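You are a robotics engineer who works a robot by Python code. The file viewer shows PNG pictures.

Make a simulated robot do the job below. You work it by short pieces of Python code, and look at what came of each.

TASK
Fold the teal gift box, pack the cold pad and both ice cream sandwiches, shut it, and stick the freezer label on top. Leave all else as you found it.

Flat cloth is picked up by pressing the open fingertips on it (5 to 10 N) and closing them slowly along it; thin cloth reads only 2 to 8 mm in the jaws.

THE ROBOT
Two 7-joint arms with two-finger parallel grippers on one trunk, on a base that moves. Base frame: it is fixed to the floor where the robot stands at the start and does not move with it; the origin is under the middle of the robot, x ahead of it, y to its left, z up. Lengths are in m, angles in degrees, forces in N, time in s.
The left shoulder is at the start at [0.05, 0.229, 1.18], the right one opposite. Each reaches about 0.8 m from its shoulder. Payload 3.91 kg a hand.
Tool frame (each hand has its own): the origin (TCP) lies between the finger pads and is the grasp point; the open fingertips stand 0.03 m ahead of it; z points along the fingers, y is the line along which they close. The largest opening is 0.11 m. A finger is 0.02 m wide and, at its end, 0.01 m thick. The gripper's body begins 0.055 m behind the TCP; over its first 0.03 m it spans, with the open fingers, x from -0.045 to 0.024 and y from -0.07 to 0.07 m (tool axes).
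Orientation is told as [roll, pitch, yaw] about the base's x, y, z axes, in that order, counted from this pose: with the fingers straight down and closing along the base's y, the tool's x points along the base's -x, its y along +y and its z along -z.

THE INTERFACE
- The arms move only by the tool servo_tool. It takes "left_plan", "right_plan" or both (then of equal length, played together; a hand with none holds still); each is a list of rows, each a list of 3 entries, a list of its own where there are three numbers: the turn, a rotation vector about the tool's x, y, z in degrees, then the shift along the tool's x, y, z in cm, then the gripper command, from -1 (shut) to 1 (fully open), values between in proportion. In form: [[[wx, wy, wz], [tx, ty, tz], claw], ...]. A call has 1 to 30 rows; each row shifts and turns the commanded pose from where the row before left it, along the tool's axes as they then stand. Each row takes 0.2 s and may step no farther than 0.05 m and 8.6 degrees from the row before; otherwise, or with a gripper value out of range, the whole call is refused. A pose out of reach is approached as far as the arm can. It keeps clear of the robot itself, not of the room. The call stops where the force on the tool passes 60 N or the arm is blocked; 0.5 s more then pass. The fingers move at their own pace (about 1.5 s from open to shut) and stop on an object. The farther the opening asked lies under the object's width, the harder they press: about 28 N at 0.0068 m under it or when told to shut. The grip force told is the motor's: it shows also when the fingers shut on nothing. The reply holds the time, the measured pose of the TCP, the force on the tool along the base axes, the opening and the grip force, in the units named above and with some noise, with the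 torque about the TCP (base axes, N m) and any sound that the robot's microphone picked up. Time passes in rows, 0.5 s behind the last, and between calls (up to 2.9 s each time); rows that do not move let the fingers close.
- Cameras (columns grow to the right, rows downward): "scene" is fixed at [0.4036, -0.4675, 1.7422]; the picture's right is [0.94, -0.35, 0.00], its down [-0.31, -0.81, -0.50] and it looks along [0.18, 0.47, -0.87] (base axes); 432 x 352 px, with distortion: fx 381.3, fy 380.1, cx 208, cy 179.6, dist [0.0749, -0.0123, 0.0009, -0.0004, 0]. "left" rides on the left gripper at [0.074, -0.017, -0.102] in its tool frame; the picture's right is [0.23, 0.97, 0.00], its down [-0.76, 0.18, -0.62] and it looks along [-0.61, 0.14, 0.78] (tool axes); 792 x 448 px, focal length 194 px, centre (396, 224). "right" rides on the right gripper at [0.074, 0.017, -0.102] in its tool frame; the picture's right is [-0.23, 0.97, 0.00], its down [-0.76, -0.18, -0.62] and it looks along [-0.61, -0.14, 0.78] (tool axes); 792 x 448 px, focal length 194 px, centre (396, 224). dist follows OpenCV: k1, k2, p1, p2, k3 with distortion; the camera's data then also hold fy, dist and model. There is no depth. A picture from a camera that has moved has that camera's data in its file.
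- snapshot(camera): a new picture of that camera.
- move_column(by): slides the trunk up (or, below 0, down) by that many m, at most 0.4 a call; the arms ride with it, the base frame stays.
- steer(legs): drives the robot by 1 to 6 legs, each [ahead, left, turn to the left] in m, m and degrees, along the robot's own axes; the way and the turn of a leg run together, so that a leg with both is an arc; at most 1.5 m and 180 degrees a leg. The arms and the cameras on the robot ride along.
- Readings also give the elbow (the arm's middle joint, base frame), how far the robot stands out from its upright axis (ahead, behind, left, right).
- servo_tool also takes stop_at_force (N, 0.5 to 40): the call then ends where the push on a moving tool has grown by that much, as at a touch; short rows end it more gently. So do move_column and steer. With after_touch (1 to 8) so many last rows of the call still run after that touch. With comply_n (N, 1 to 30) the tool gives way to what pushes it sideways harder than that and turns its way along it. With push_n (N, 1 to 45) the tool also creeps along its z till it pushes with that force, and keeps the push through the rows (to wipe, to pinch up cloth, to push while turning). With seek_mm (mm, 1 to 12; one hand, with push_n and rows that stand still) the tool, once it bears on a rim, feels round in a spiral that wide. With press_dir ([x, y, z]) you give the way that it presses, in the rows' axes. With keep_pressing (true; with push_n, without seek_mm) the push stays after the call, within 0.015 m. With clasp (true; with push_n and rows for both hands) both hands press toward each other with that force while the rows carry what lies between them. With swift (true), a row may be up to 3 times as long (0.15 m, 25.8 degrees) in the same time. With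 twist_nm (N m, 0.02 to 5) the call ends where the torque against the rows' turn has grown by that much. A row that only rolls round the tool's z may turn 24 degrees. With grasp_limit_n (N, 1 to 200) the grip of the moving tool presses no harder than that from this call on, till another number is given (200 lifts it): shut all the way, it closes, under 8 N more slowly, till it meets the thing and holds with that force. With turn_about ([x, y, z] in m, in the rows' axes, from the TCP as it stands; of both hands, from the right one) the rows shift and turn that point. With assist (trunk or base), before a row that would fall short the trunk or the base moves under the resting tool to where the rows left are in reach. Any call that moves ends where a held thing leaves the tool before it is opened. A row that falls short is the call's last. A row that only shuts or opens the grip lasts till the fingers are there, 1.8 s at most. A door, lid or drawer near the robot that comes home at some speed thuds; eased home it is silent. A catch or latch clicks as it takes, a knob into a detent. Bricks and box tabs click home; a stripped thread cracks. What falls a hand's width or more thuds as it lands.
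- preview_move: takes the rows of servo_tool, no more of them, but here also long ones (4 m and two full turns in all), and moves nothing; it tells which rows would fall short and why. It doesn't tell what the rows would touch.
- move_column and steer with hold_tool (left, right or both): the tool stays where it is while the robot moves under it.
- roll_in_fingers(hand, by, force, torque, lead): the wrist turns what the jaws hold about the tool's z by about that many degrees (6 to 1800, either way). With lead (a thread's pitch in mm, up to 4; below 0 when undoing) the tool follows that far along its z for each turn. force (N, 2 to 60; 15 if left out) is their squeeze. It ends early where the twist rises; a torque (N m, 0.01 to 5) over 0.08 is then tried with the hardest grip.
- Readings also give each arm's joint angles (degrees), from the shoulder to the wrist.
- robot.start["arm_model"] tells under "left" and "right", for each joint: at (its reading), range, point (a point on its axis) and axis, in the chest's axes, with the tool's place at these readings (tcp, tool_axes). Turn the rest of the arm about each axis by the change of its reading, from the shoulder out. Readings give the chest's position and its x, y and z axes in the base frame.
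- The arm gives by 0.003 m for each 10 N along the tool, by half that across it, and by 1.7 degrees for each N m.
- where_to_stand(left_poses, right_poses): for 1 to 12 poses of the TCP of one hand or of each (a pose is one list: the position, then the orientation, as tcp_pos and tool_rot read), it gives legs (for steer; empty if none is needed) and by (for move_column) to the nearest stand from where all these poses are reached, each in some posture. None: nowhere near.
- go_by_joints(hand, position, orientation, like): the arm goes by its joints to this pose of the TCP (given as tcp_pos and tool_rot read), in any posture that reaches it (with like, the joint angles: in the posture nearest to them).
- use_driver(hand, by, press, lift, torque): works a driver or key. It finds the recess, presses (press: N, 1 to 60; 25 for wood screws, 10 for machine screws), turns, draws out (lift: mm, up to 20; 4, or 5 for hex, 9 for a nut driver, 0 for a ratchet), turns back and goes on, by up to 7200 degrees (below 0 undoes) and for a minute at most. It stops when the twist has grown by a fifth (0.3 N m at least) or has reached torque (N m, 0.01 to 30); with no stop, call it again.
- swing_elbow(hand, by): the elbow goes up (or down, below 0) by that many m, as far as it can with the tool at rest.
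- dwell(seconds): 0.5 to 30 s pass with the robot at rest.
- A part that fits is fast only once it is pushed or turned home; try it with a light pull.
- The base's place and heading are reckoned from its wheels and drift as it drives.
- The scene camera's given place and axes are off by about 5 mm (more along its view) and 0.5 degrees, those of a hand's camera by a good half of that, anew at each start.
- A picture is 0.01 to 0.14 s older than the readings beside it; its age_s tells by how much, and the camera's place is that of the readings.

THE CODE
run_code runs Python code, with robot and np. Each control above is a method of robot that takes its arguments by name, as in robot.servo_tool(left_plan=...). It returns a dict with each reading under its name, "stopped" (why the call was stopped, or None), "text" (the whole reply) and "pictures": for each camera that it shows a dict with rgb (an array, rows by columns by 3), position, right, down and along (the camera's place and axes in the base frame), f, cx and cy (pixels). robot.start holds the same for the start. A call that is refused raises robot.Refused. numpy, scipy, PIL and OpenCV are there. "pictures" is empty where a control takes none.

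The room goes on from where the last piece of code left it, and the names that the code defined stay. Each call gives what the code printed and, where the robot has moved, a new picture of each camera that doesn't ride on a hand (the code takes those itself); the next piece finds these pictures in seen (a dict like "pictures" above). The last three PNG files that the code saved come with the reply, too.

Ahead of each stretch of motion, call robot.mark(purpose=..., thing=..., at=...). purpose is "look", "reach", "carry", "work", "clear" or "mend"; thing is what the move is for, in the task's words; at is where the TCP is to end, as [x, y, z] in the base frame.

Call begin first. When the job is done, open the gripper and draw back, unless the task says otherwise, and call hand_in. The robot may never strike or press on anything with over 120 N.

Request:
begin()

```text
The code runs in /workdir/runs/start0.
clock: 0.0
left_tcp_pos: [0.3918, 0.1421, 1.1674]
left_tool_rot: [0.0, 0.0, 0.1]
left_contact_force: [0.3, 0.3, -0.6]
left_torque: [0.0, 0.0, -0.02]
left_opening: 0.11
left_gripper_force: 0.0
left_joint angles: [108.9, 39.1, -79.6, 107.2, -68.6, 106.3, -107.4]
left_elbow: [0.2896, 0.4078, 1.263]
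right_tcp_pos: [0.3615, -0.2046, 1.0582]
right_tool_rot: [0.0, 0.0, 0.0]
right_contact_force: [-0.6, -0.1, 0.6]
right_torque: [0.0, 0.02, 0.0]
right_opening: 0.1101
right_gripper_force: 0.1
right_joint angles: [70.2, 49.6, -52.7, 124.3, -88.5, 115.2, -109.2]
right_elbow: [0.2558, -0.4559, 1.1214]
trunk travel left (down, up): [-0.4, 0.103]
robot x, y, heading: [0.0017, 0.0027, -0.1]
stands out: [0.437, 0.295, 0.472, 0.525]
chest position: [-0.0002, 0.0004, 1.1804]
chest axes: [[1.0, 0.0, 0.0], [0.0, 1.0, 0.0], [0.0, 0.0, 1.0]]
at 0 s; pictures: scene
```

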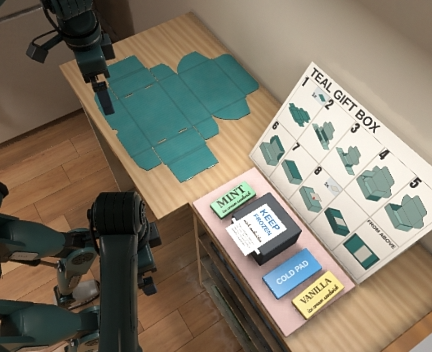

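```python
from PIL import Image
import cv2, os
print(robot.start.keys())
print(robot.start['arm_model'])
def save(p,name,scale=1):
    im=Image.fromarray(p['rgb'])
    if scale!=1: im=im.resize((int(im.width*scale),int(im.height*scale)),Image.LANCZOS)
    im.save(name)
P={}
for c in ['scene','left','right']:
    r=robot.snapshot(camera=c)
    P[c]=r['pictures'][c]
    print({k:v for k,v in P[c].items() if k!='rgb'})
save(P['scene'],'scene.png',3); save(P['left'],'left.png',2); save(P['right'],'right.png',2)
print(os.getcwd())
```

```text
dict_keys(['stopped', 'text', 'clock', 'left_tcp_pos', 'left_tool_rot', 'left_contact_force', 'left_torque', 'left_opening', 'left_gripper_force', 'left_joint angles', 'left_elbow', 'right_tcp_pos', 'right_tool_rot', 'right_contact_force', 'right_torque', 'right_opening', 'right_gripper_force', 'right_joint angles', 'right_elbow', 'trunk travel left (down, up)', 'robot x, y, heading', 'stands out', 'chest position', 'chest axes', 'pictures', 'arm_model'])
{'left': {'at': [108.91, 39.11, -79.57, 107.2, -68.61, 106.3, -107.39], 'range': [[-66.0, 170.0], [-23.0, 147.0], [-147.0, 147.0], [2.0, 144.0], [-164.0, 164.0], [-115.0, 115.0], [-172.0, 172.0]], 'point': [[0.05, 0.1646, 0.0], [0.05, 0.229, 0.0], [0.1183, 0.2877, 0.0234], [0.2881, 0.4093, 0.0854], [0.3329, 0.3289, 0.1194], [0.3915, 0.1422, 0.1768], [0.3916, 0.1422, 0.1218]], 'axis': [[0.0, -1.0, 0.0], [-0.324, 0.0, 0.9461], [-0.7341, -0.6308, -0.2514], [0.4267, -0.1405, -0.8934], [-0.2876, 0.9155, -0.2813], [0.954, 0.2997, 0.0003], [-0.0005, 0.0005, 1.0]], 'slides': [False, False, False, False, False, False, False], 'tcp': [0.3916, 0.1421, -0.0132], 'tool_axes': [[-1.0, -0.001, -0.0005], [-0.001, 1.0, -0.0005], [0.0005, -0.0005, -1.0]]}, 'right': {'at': [70.25, 49.58, -52.73, 124.26,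 -88.47, 115.16, -109.16], 'range': [[-66.0, 170.0], [-23.0, 147.0], [-147.0, 147.0], [2.0, 144.0], [-164.0, 164.0], [-115.0, 115.0], [-172.0, 172.0]], 'point': [[0.05, -0.1646, 0.0], [0.05, -0.229, 0.0], [0.1067, -0.2998, -0.0204], [0.2547, -0.4547, -0.0606], [0.302, -0.3794, -0.0193], [0.3626, -0.205, 0.0674], [0.3626, -0.205, 0.0124]], 'axis': [[0.0, -1.0, 0.0], [-0.338, 0.0, -0.9412], [0.6102, -0.7613, -0.2191], [-0.165, -0.3926, 0.9048], [0.297, 0.855, 0.4252], [-0.9446, 0.3282, -0.0002], [0.0002, -0.0001, -1.0]], 'slides': [False, False, False, False, False, False, False], 'tcp': [0.3626, -0.205, -0.1226], 'tool_axes': [[-1.0, 0.0001, -0.0002], [0.0001, 1.0, -0.0001], [0.0002, -0.0001, -1.0]]}}
{'position': array([ 0.4036, -0.4675,  1.7422]), 'right': array([ 0.9358, -0.3524,  0.    ]), 'down': array([-0.3053, -0.8108, -0.4994]), 'along': array([ 0.176 ,  0.4674, -0.8664]), 'f': 381.3, 'cx': 208.0, 'cy': 179.6, 'fy': 380.1, 'dist': array([ 0.0749, -0.0123,  0.0009, -0.0004,  0.    ]), 'model': 'radial', 'age_s': 0.067}
{'position': array([0.3178, 0.124 , 1.2703]), 'right': array([-0.2273,  0.9738, -0.002 ]), 'down': array([0.761 , 0.1789, 0.6236]), 'along': array([ 0.6076,  0.1402, -0.7817]), 'f': 193.6, 'cx': 396.0, 'cy': 224.0, 'age_s': 0.069}
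{'position': array([ 0.2897, -0.1874,  1.1595]), 'right': array([ 0.2264,  0.974 , -0.0012]), 'down': array([ 0.7625, -0.1764,  0.6225]), 'along': array([ 0.6062, -0.1418, -0.7826]), 'f': 193.6, 'cx': 396.0, 'cy': 224.0, 'age_s': 0.074}
/workdir/runs/start0
at 0 s; pictures: scene.png, left.png, right.png
```

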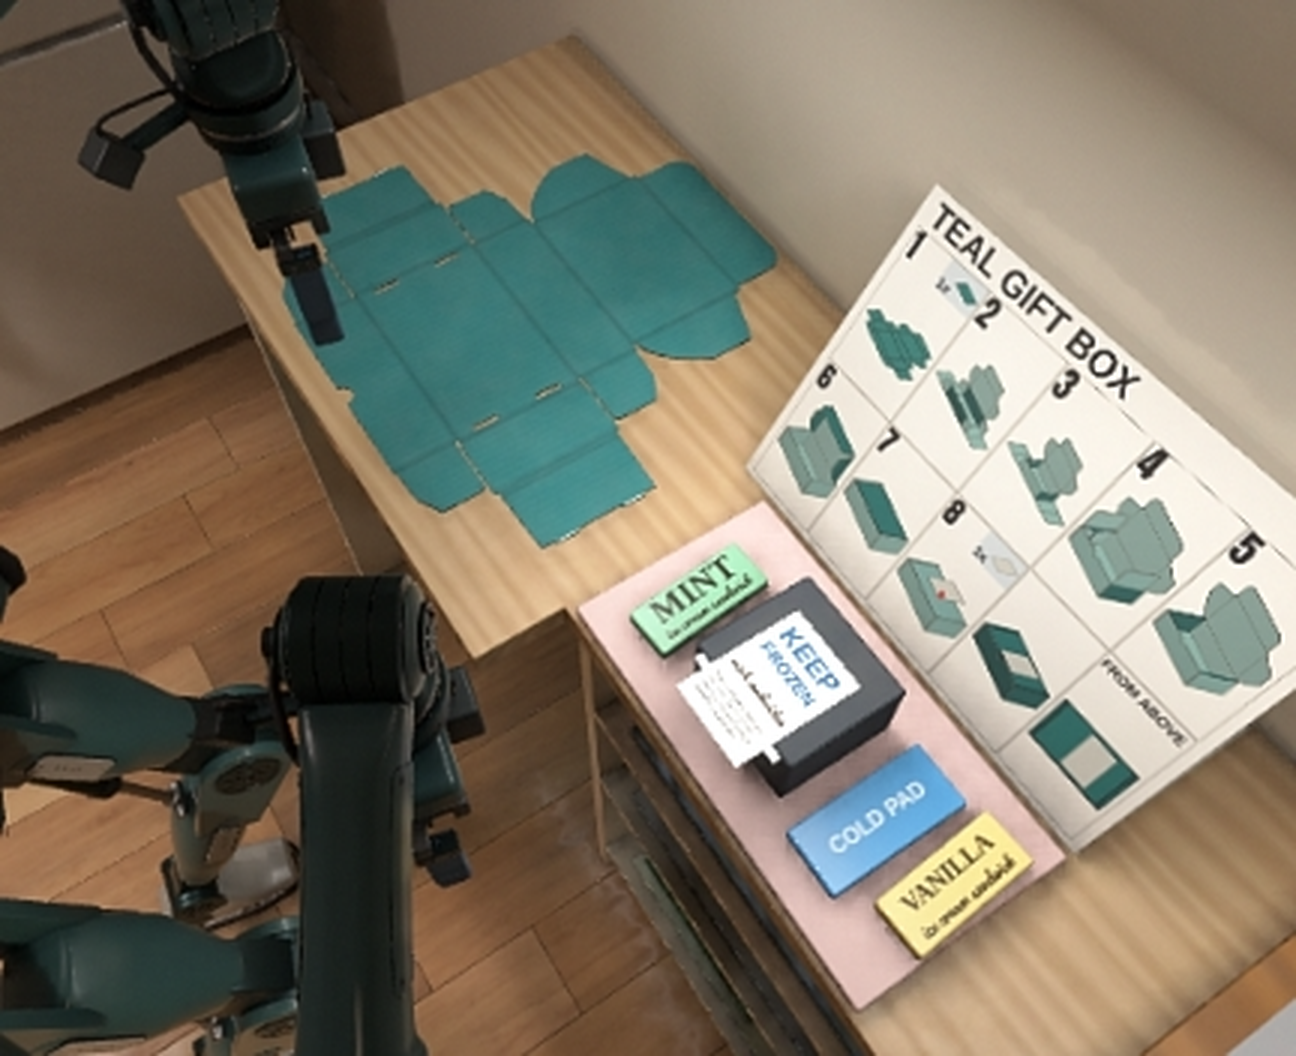

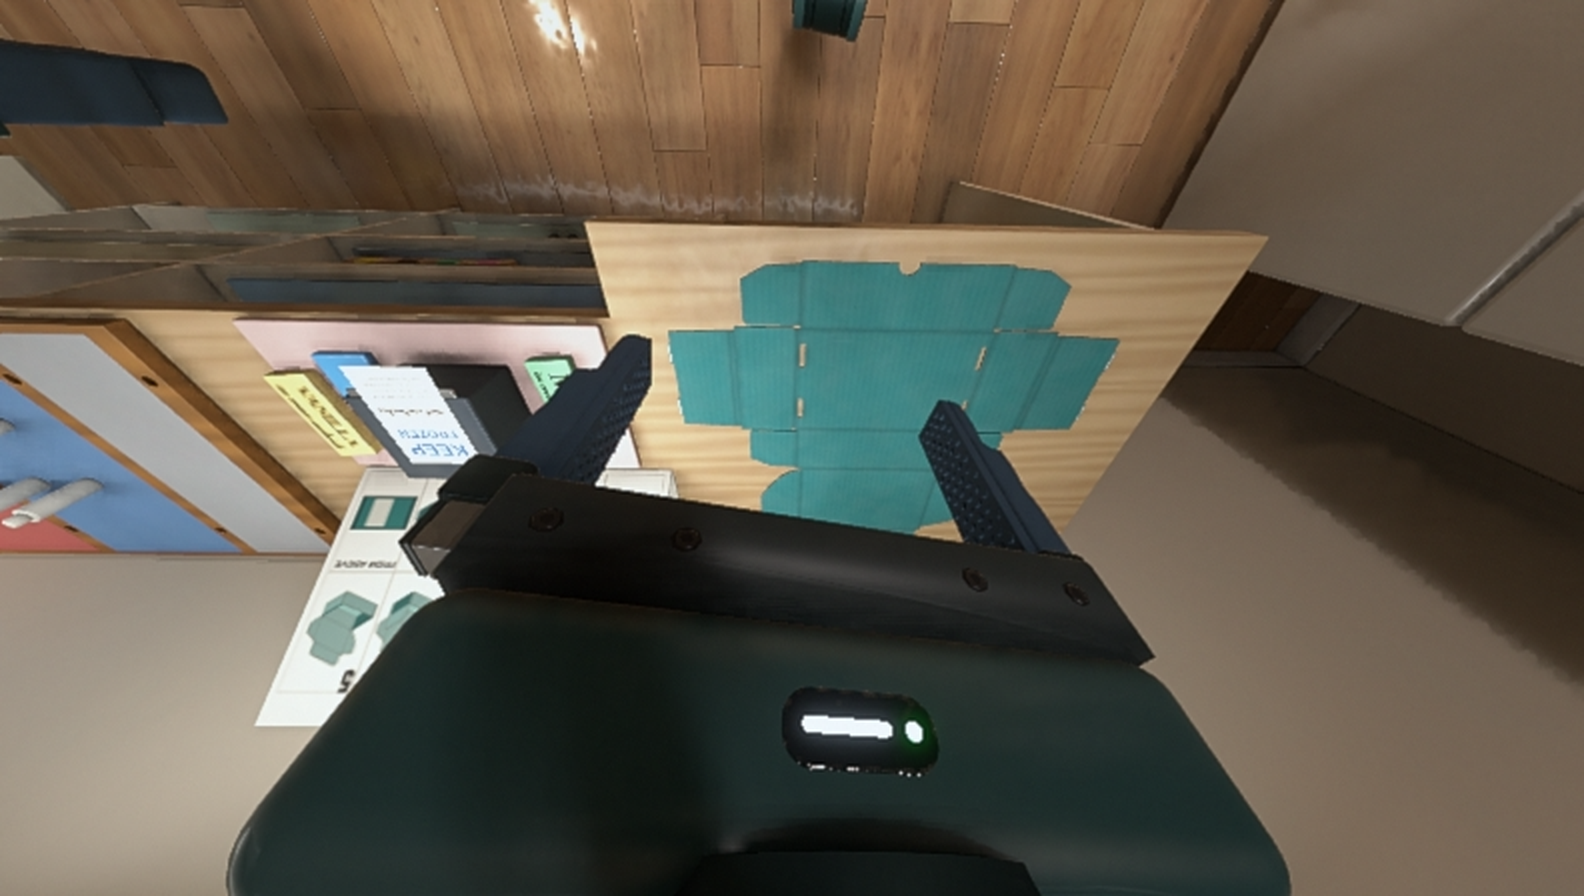

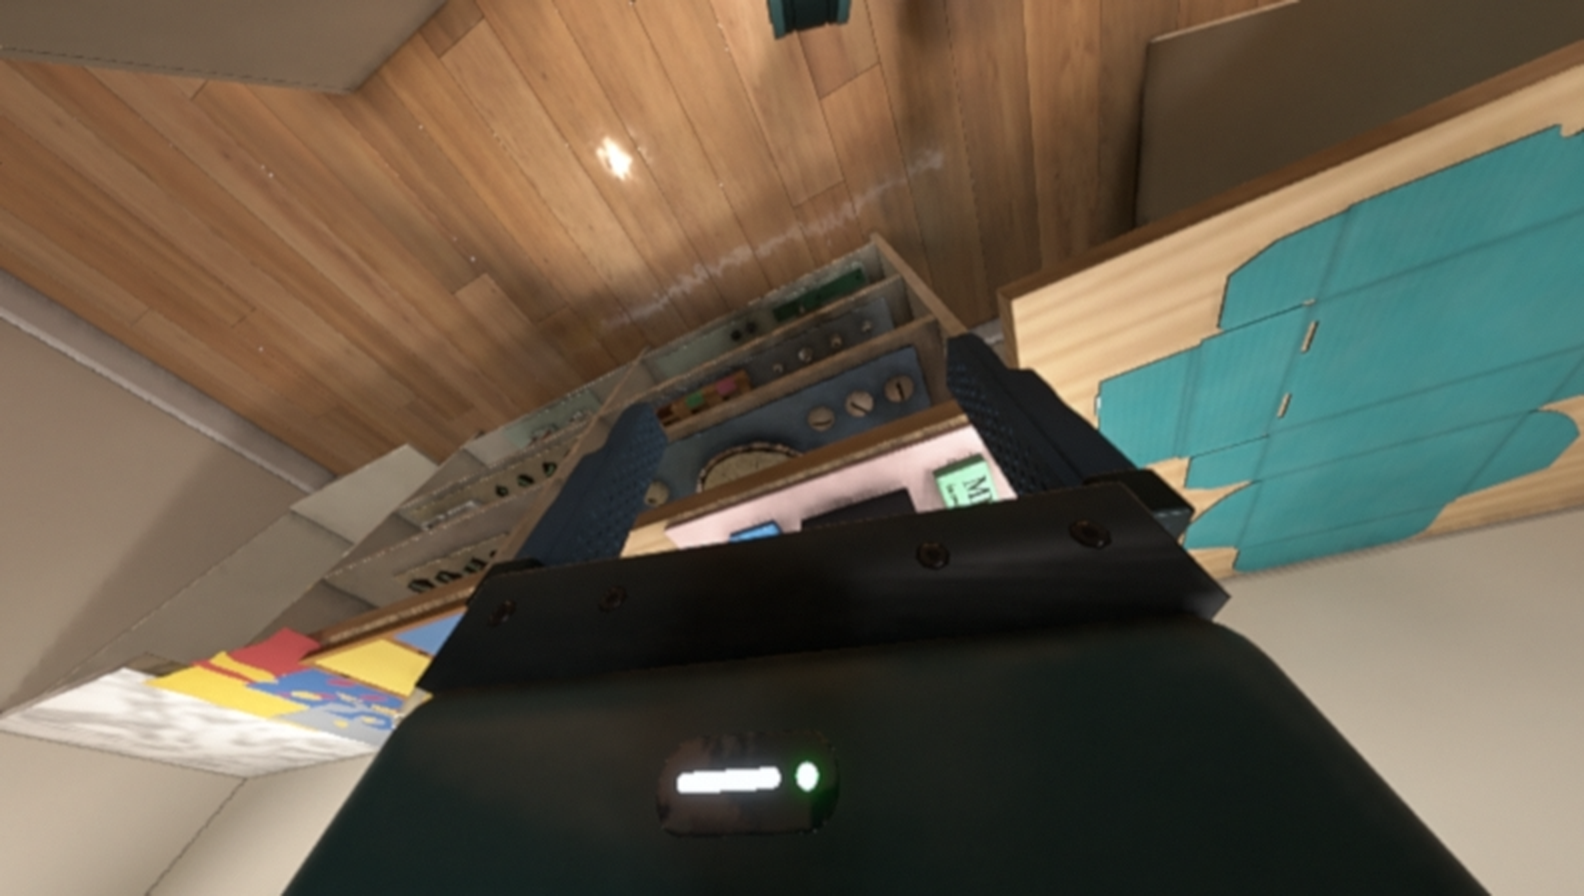

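```python
def avg(c,n=8):
    ims=[];p=None
    for i in range(n):
        p=robot.snapshot(camera=c)['pictures'][c]; ims.append(p['rgb'].astype(float))
    q=dict(p); q['rgb']=np.clip(np.mean(ims,0),0,255).round().astype(np.uint8); return q
def crop(p,box,s,name,grid=None):
    im=Image.fromarray(p['rgb'] if isinstance(p,dict) else p).crop(box)
    im=im.resize((int(im.width*s),int(im.height*s)),Image.BICUBIC)
    if grid:
        from PIL import ImageDraw
        d=ImageDraw.Draw(im)
        for x in range((box[0]//grid+1)*grid,box[2],grid):
            d.line([((x-box[0]+.5)*s,0),((x-box[0]+.5)*s,8)],fill='red'); d.text(((x-box[0]+.5)*s+2,8),str(x),fill='red')
        for y in range((box[1]//grid+1)*grid,box[3],grid):
            d.line([(0,(y-box[1]+.5)*s),(8,(y-box[1]+.5)*s)],fill='red'); d.text((10,(y-box[1]+.5)*s-4),str(y),fill='red')
    im.save(name)
S0=avg('scene',12); L0=avg('left',8); R0=avg('right',8)
crop(S0,(245,55,432,290),6,'a.png')
crop(S0,(50,0,280,230),6,'b.png',20)
crop(L0,(280,90,650,290),4,'c.png',20)
print(robot.snapshot(camera='scene')['text'])
```

```text
taken
at 0 s; pictures: a.png, b.png, c.png
```

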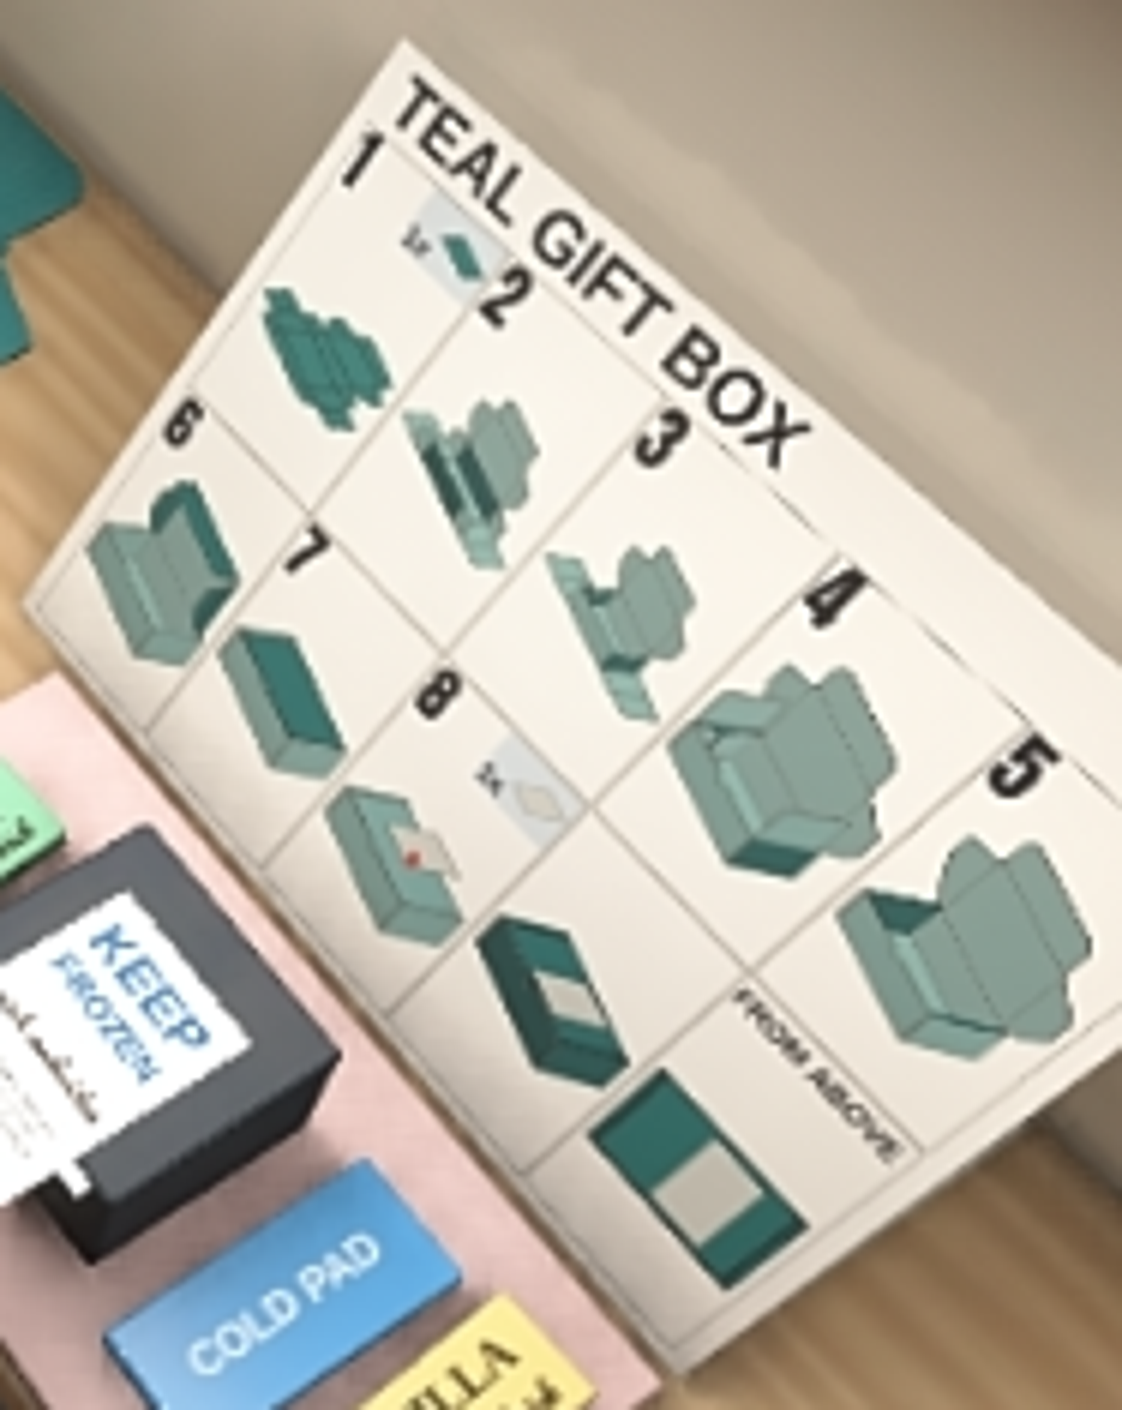

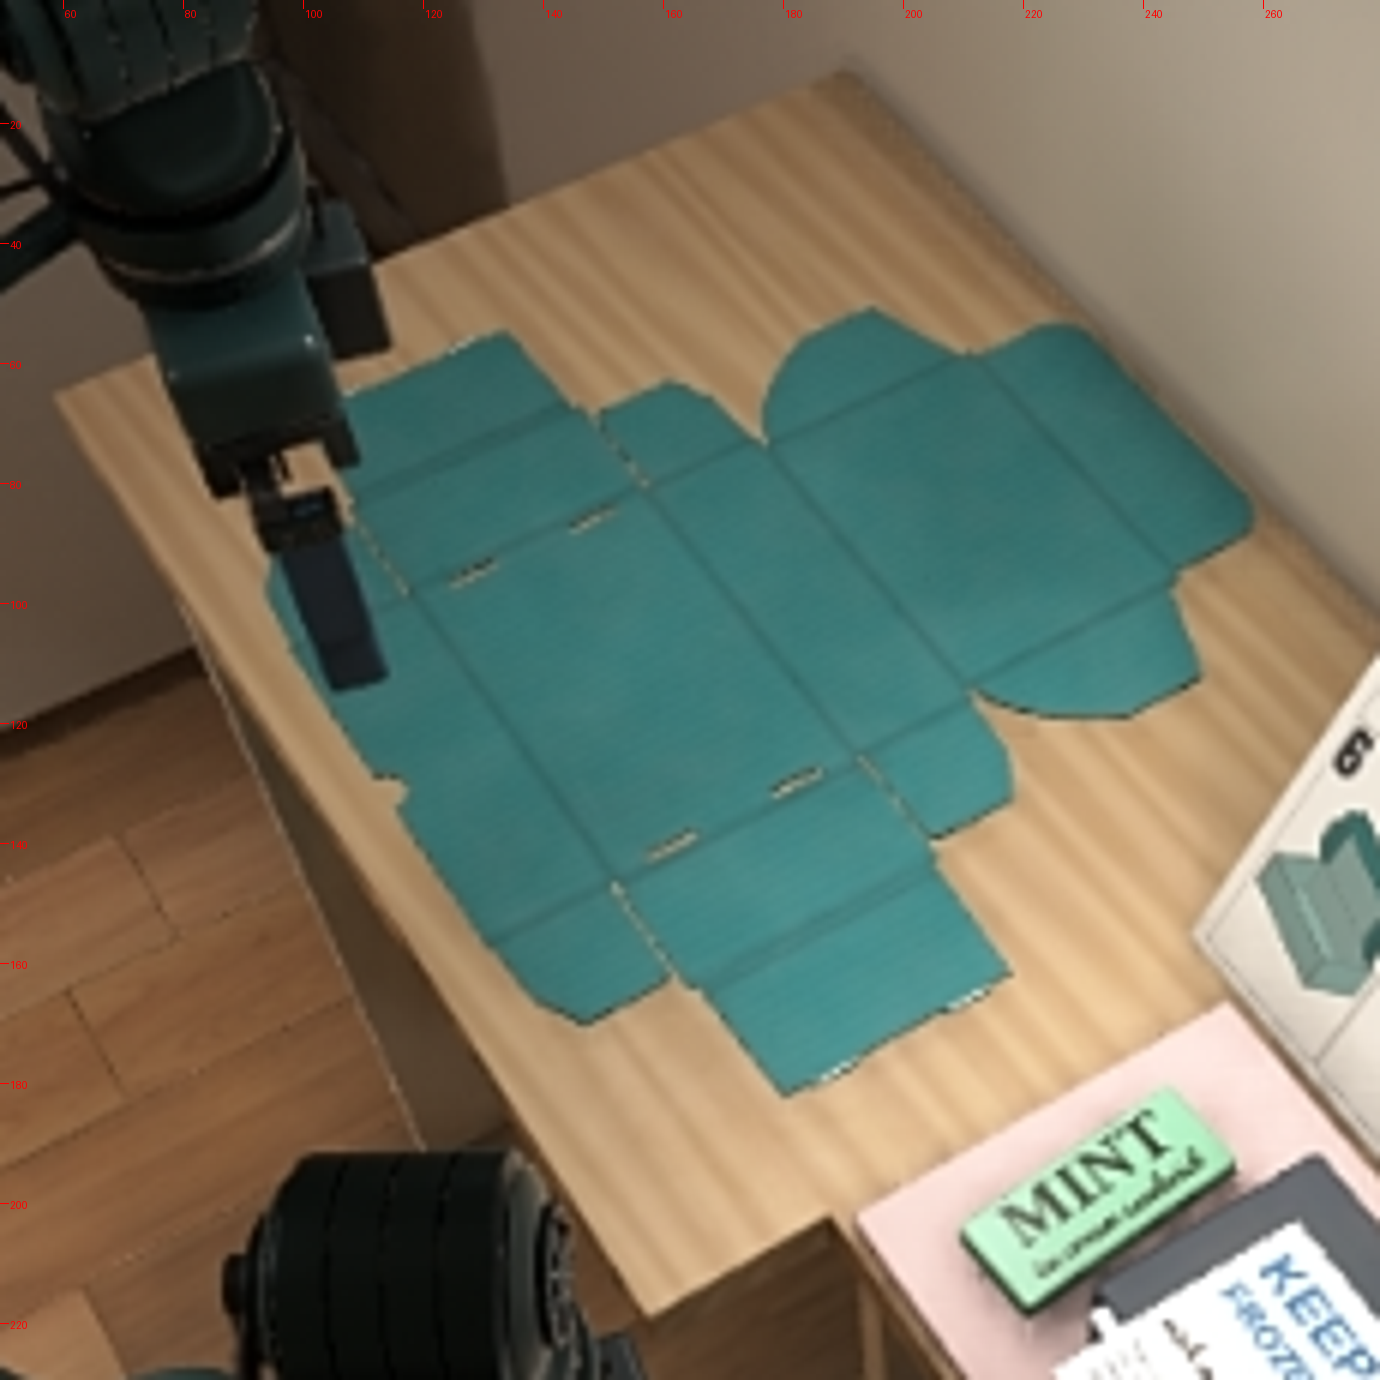

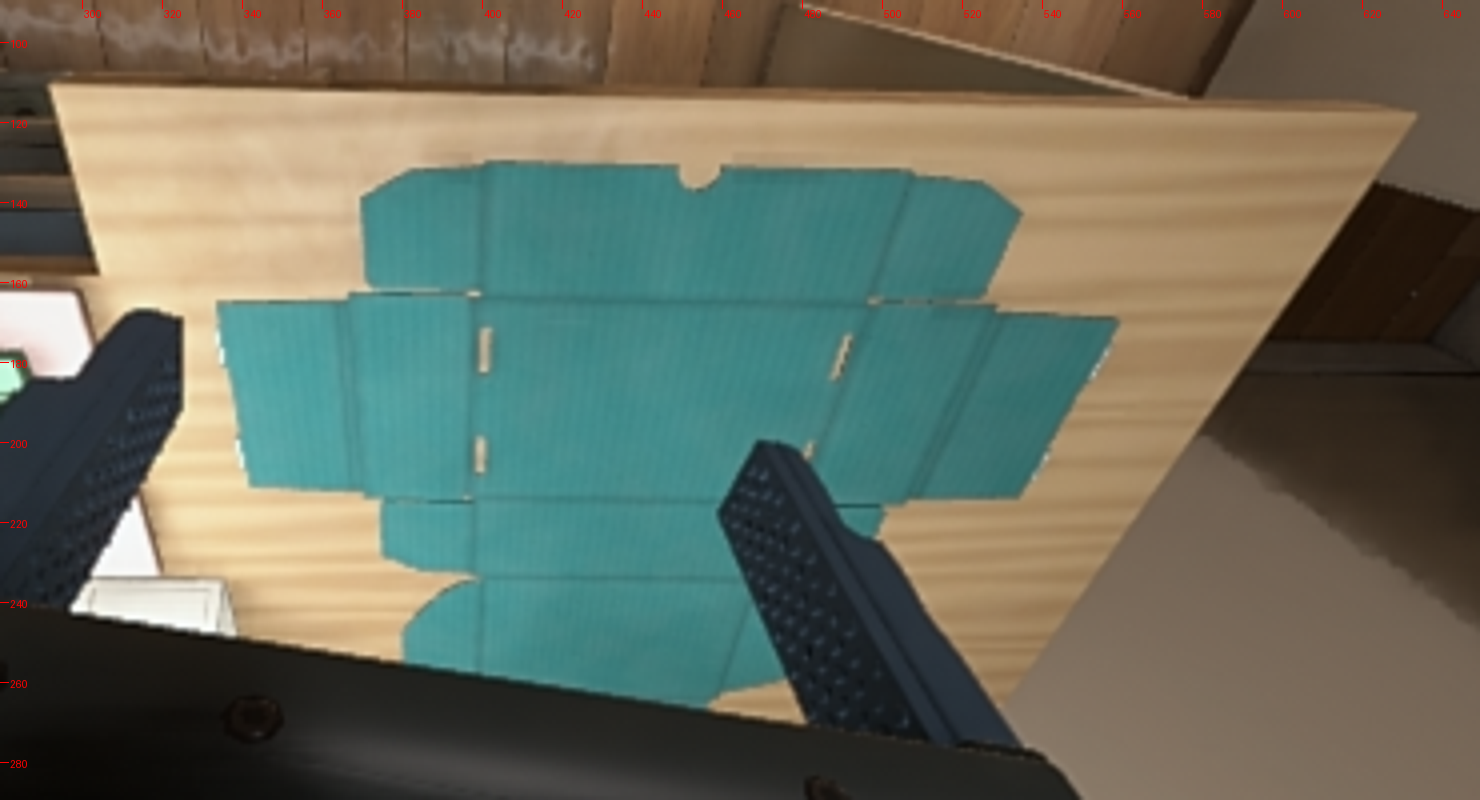

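```python
def ray(p,u,v):
    if 'dist' in p and p.get('dist') is not None:
        K=np.array([[p['f'],0,p['cx']],[0,p['fy'],p['cy']],[0,0,1]])
        x,y=cv2.undistortPoints(np.array([[[u,v]]],float),K,np.array(p['dist']))[0,0]
    else:
        x=(u-p['cx'])/p['f']; y=(v-p['cy'])/p['f']
    d=x*np.array(p['right'])+y*np.array(p['down'])+np.array(p['along'])
    return np.array(p['position']),d/np.linalg.norm(d)
def proj(p,X):
    X=np.atleast_2d(X)-p['position']
    z=X@p['along']; x=X@p['right']/z; y=X@p['down']/z
    if 'dist' in p:
        k1,k2,p1,p2,k3=p['dist']; r2=x*x+y*y; g=1+k1*r2+k2*r2*r2+k3*r2**3
        x,y=x*g+2*p1*x*y+p2*(r2+2*x*x), y*g+p1*(r2+2*y*y)+2*p2*x*y
        return np.stack([p['f']*x+p['cx'],p['fy']*y+p['cy']],1)
    return np.stack([p['f']*x+p['cx'],p['f']*y+p['cy']],1)
def onz(p,u,v,z):
    o,d=ray(p,u,v); return o+d*(z-o[2])/d[2]
def tri(obs):
    A=np.zeros((3,3));b=np.zeros(3);rs=[]
    for p,u,v in obs:
        o,d=ray(p,u,v);M=np.eye(3)-np.outer(d,d);A+=M;b+=M@o;rs.append((o,M))
    X=np.linalg.solve(A,b); return X,[round(float(np.linalg.norm(M@(X-o))),4) for o,M in rs]
np.set_printoptions(precision=4,suppress=True,linewidth=160)
sb=lambda x,y:(S0,50+x/6-.5,y/6-.5)
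lb=lambda x,y:(L0,280+x/4-.5,90+y/4-.5)
rb=lambda x,y:(R0,x/2-.5,y/2-.5)
pts={'slotRF':[sb(672,846),lb(485,351),rb(1310,336)],'slotRB':[sb(797,781),lb(481,455),rb(1284,405)],
'slotLF':[sb(474,573),lb(842,357)],'innerRF':[sb(787,1097),lb(217,301),rb(1099,381)],'innerRB':[sb(1013,972),lb(249,486)],
'innerLB':[sb(507,329),lb(1021,497)],'tblFR':[sb(651,1316),lb(50,85),rb(1012,297)],'tblFL':[sb(54,398),lb(1417,114)],
'earRF':[sb(584,1026),lb(361,198),rb(1228,276)],'lidR':[sb(972,692),lb(475,579),rb(1254,483)]}
for k,o in pts.items(): print(k,*tri(o))
crop(R0,(480,20,792,300),4.5,'c.png',20)
```

```text
slotRF [0.501  0.177  0.8637] [0.0052, 0.0008, 0.005]
slotRB [0.5688 0.1915 0.864 ] [0.0044, 0.0011, 0.0044]
slotLF [0.4625 0.3829 0.8493] [0.0002, 0.0002]
innerRF [0.5087 0.029  0.8601] [0.0042, 0.0021, 0.0041]
innerRB [0.629  0.0521 0.8589] [0.0011, 0.0011]
innerLB [0.5258 0.5499 0.849 ] [0.0013, 0.0013]
tblFR [ 0.4211 -0.0502  0.8566] [0.0045, 0.0018, 0.0049]
tblFL [0.2782 0.6588 0.7821] [0.002, 0.002]
earRF [0.4361 0.0966 0.8619] [0.0043, 0.0005, 0.004]
lidR [0.6675 0.211  0.866 ] [0.0032, 0.001, 0.0032]
at 0 s; pictures: c.png
```

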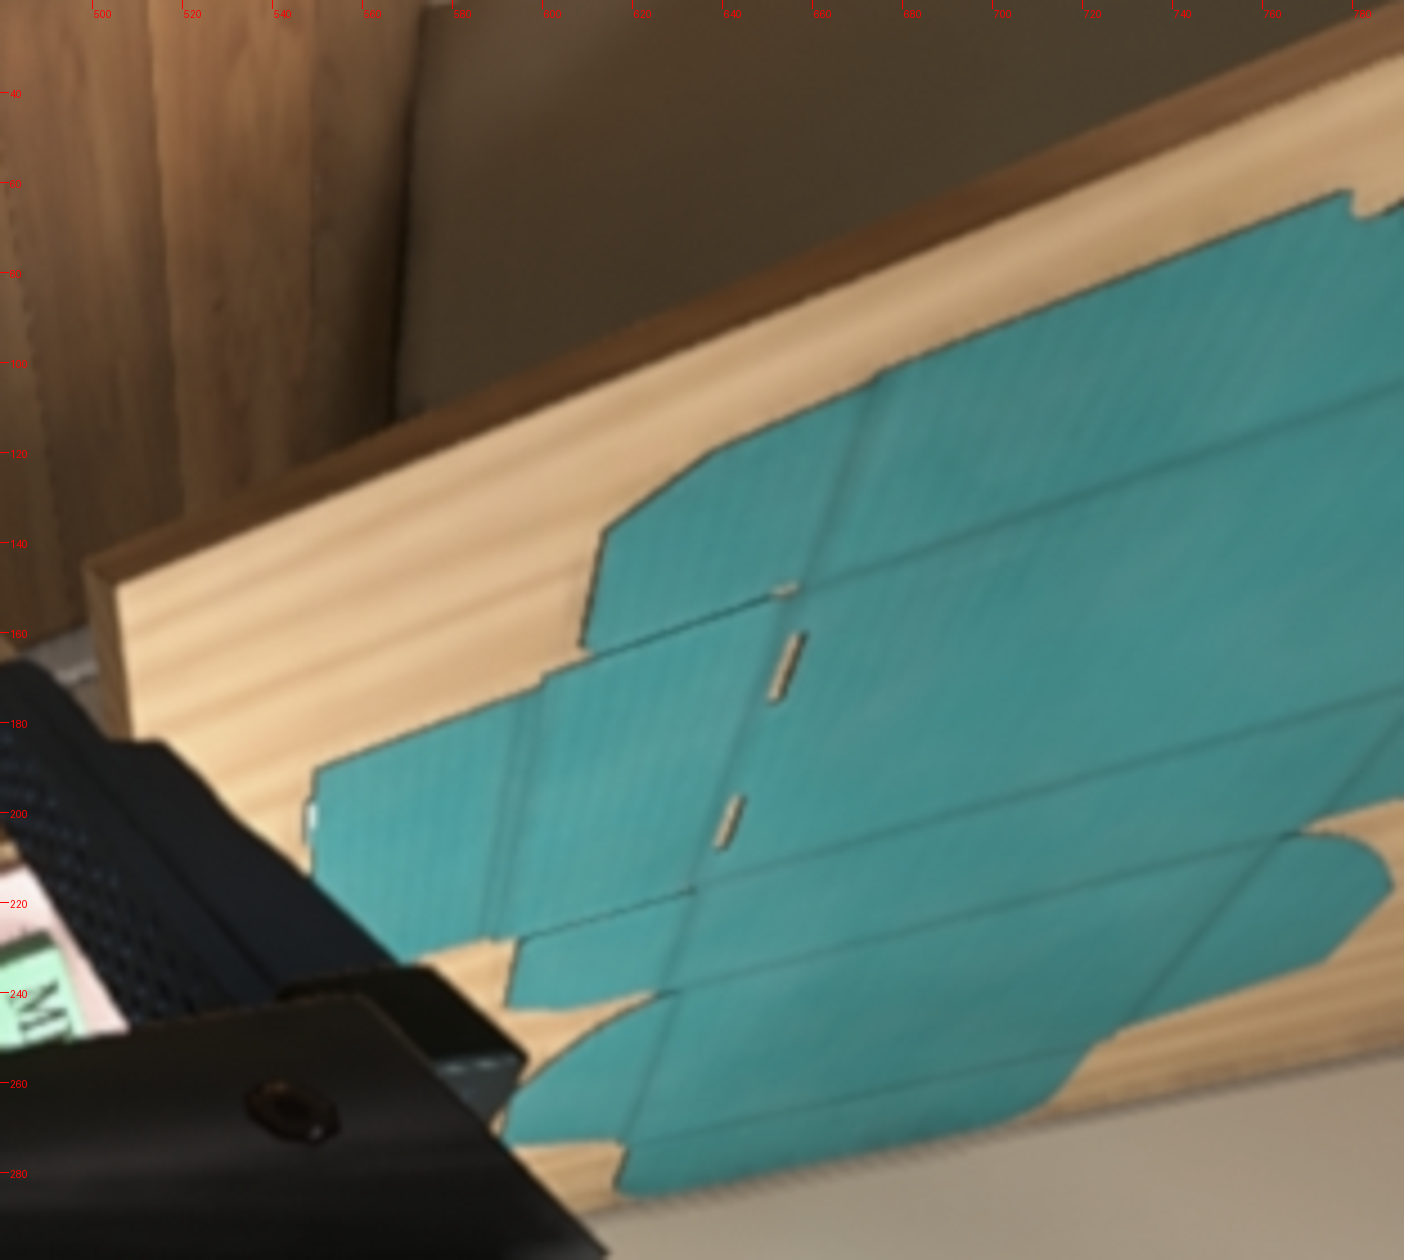

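```python
from scipy.optimize import least_squares
from scipy.spatial.transform import Rotation as Rot
sb=lambda x,y:('S',50+x/6,y/6)
lb=lambda x,y:('L',280+x/4,90+y/4)
rb=lambda x,y:('R',480+x/4.5,20+y/4.5)
pts={'slotRF':[sb(672,846),lb(485,351),rb(786,668)],'slotRB':[sb(797,781),lb(481,455),rb(729,822)],
'slotLF':[sb(474,573),lb(842,357)],'innerRF':[sb(787,1097),lb(217,301),rb(316,770)],'innerRB':[sb(1013,972),lb(249,486)],
'innerLB':[sb(507,329),lb(1021,497)],'tblFR':[sb(651,1316),lb(50,85),rb(117,586)],'tblFL':[sb(54,398),lb(1417,114)],
'earRF':[sb(584,1026),lb(361,198),rb(604,530)],'lidR':[sb(972,692),lb(475,579),rb(658,993)],
'earRF2':[sb(535,996),lb(413,169),rb(712,452)],'notchR':[sb(398,812),lb(678,165),rb(1350,189)],
'earRB':[sb(1014,798),lb(382,555),rb(505,1006)],'frontR':[sb(490,945),lb(485,162),rb(878,373)],
'lidL':[sb(767,443),rb(1298,833)],'lidflapR':[sb(1200,679),rb(503,1144)],'lidflapL':[sb(873,307),rb(1326,961)],
'outRF':[sb(692,987),lb(349,294),rb(543,675)],'baseRB':[sb(860,756),lb(470,499),rb(693,889)]}
cams={'S':S0,'L':L0,'R':R0}
def adj(p,d):
    q=dict(p);R=Rot.from_rotvec(d[3:6]).as_matrix()
    q['position']=np.array(p['position'])+d[:3]
    for k in ['right','down','along']: q[k]=R@np.array(p[k])
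    return q
names=list(pts)
X0=np.array([onz(cams[pts[k][0][0]],*pts[k][0][1:],0.86)[:2] for k in names])
def res(v):
    cs={c:adj(cams[c],v[6*i:6*i+6]) for i,c in enumerate('SLR')}
    z=v[18];XY=v[19:].reshape(-1,2);r=[]
    for k,xy in zip(names,XY):
        for c,u,w in pts[k]:
            r+=list((proj(cs[c],[*xy,z-(0.002 if k[:3]=='tbl' else 0)])[0]-[u,w])/0.35)
    r+=list(v[0:3]/0.005)+list(v[3:6]/np.radians(.4))
    for i in (6,12): r+=list(v[i:i+3]/0.002)+list(v[i+3:i+6]/np.radians(.25))
    return r
sol=least_squares(res,np.r_[np.zeros(18),0.86,X0.ravel()])
v=sol.x;print(sol.cost,v[18]);print(v[:18].reshape(3,6)*[1,1,1,57.3,57.3,57.3])
for k,xy in zip(names,v[19:].reshape(-1,2)):print(k,xy)
dS=v[:6].copy();ZB=v[18]
S0c,L0c,R0c=[adj(cams[c],v[6*i:6*i+6]) for i,c in enumerate('SLR')]
from PIL import ImageDraw
def top(p,z,xr,yr,ppm,name=None,O=(0,0),ang=0,step=0.02):
    # image up = +x, left = +y in frame (O,ang)
    xs=np.arange(xr[1],xr[0],-1/ppm);ys=np.arange(yr[1],yr[0],-1/ppm)
    Y,X=np.meshgrid(ys,xs);c,s=np.cos(np.radians(ang)),np.sin(np.radians(ang))
    W=np.stack([O[0]+c*X-s*Y,O[1]+s*X+c*Y,np.full_like(X,z)],-1).reshape(-1,3)
    uv=(proj(p,W)-.5).reshape(*X.shape,2).astype(np.float32)
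    uv[(((W-p['position'])@p['along'])<0).reshape(X.shape)]=-100
    im=Image.fromarray(cv2.remap(p['rgb'],uv[...,0],uv[...,1],cv2.INTER_CUBIC));d=ImageDraw.Draw(im)
    for x in np.arange(np.ceil(xr[0]/step),xr[1]/step)*step:
        d.text((2,(xr[1]-x)*ppm-5),'%.2f'%x,fill='red')
        for y in np.arange(np.ceil(yr[0]/step),yr[1]/step)*step:
            a,b=(yr[1]-y)*ppm,(xr[1]-x)*ppm;d.line([(a-2,b),(a+2,b)],fill='red');d.line([(a,b-2),(a,b+2)],fill='red')
    for y in np.arange(np.ceil(yr[0]/step),yr[1]/step)*step: d.text(((yr[1]-y)*ppm-10,2),'%.2f'%y,fill='red')
    if name: im.save(name)
    return im
top(S0c,ZB,(0.3,0.95),(-0.65,0.65),1200,'a.png',step=0.05)
```

```text
28.07018411577274 0.8632800579586626
[[-0.0016 -0.0001  0.0028  0.2844  0.3039 -0.0531]
 [-0.0002 -0.0011  0.0008  0.0631  0.1306  0.2248]
 [ 0.0004  0.0011 -0.0012 -0.3125  0.1114 -0.192 ]]
slotRF [0.5002 0.1788]
slotRB [0.5681 0.1934]
slotLF [0.457  0.3768]
innerRF [0.5064 0.0299]
innerRB [0.6248 0.0546]
innerLB [0.519 0.541]
tblFR [ 0.4193 -0.0495]
tblFL [0.283  0.5761]
earRF [0.4346 0.0975]
lidR [0.6676 0.2127]
earRF2 [0.4168 0.1194]
notchR [0.3843 0.2456]
earRB [0.6615 0.1469]
frontR [0.4045 0.1543]
lidL [0.6245 0.4129]
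lidflapR [0.7745 0.1838]
lidflapL [0.7111 0.4872]
outRF [0.4848 0.0988]
baseRB [0.602  0.1959]
at 0 s; pictures: a.png
```

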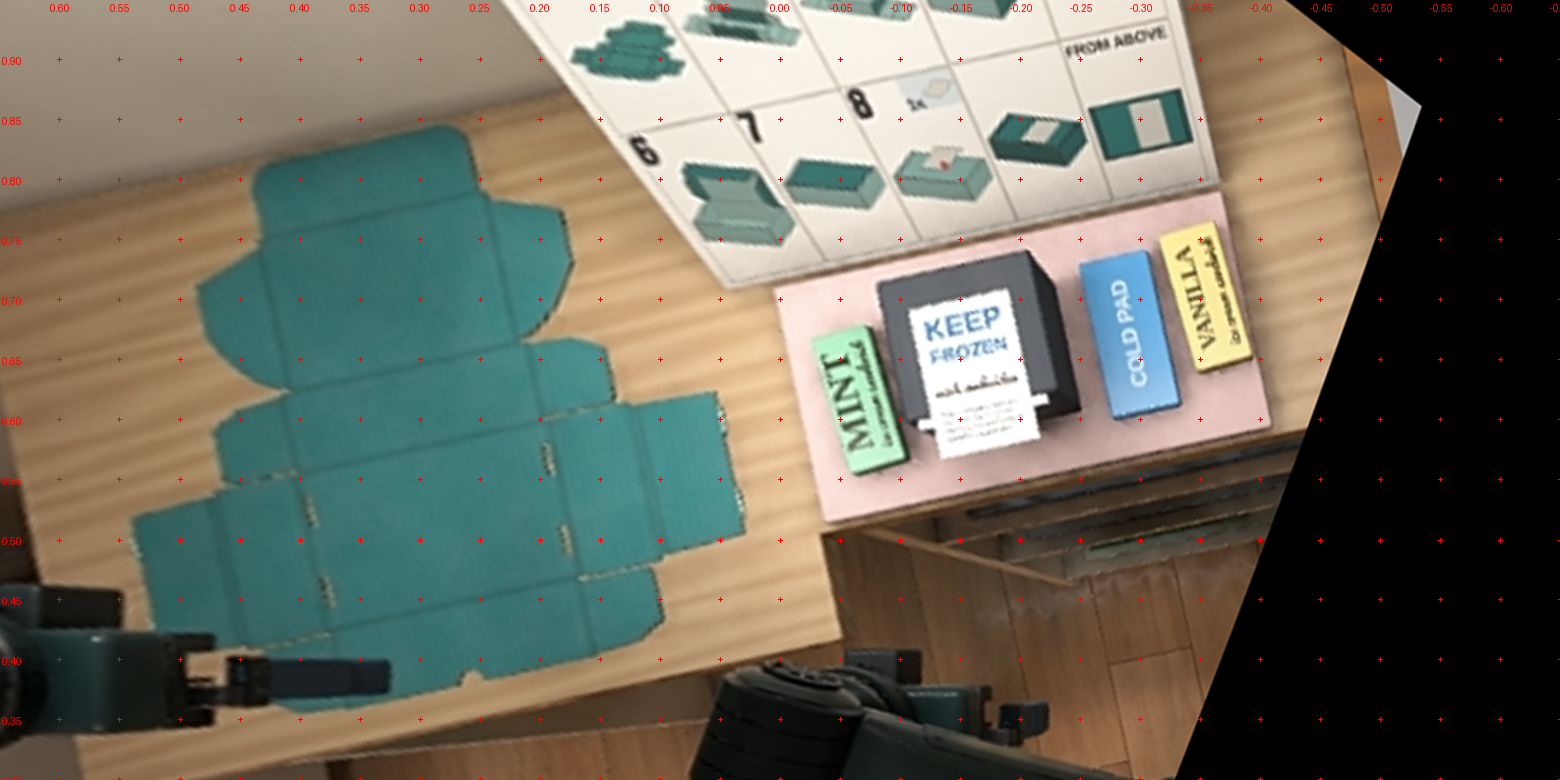

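```python
PT={k:xy for k,xy in zip(names,v[19:].reshape(-1,2))}
d=PT['slotLF']-PT['slotRF'];ANG=np.degrees(np.arctan2(d[1],d[0]))-90;print(ANG,np.linalg.norm(d))
OB=(PT['slotLF']+PT['slotRB'])/2;print(OB)
top(S0c,ZB,(-0.18,0.36),(-0.3,0.3),2400,'a.png',OB,ANG)
top(L0c,ZB,(-0.18,0.30),(-0.3,0.3),2400,'b.png',OB,ANG)
top(R0c,ZB,(-0.18,0.36),(-0.3,0.3),2400,'c.png',OB,ANG)
```

```text
12.297353684592977 0.20266064676414727
[0.5125 0.2851]
at 0 s; pictures: a.png, b.png, c.png
```

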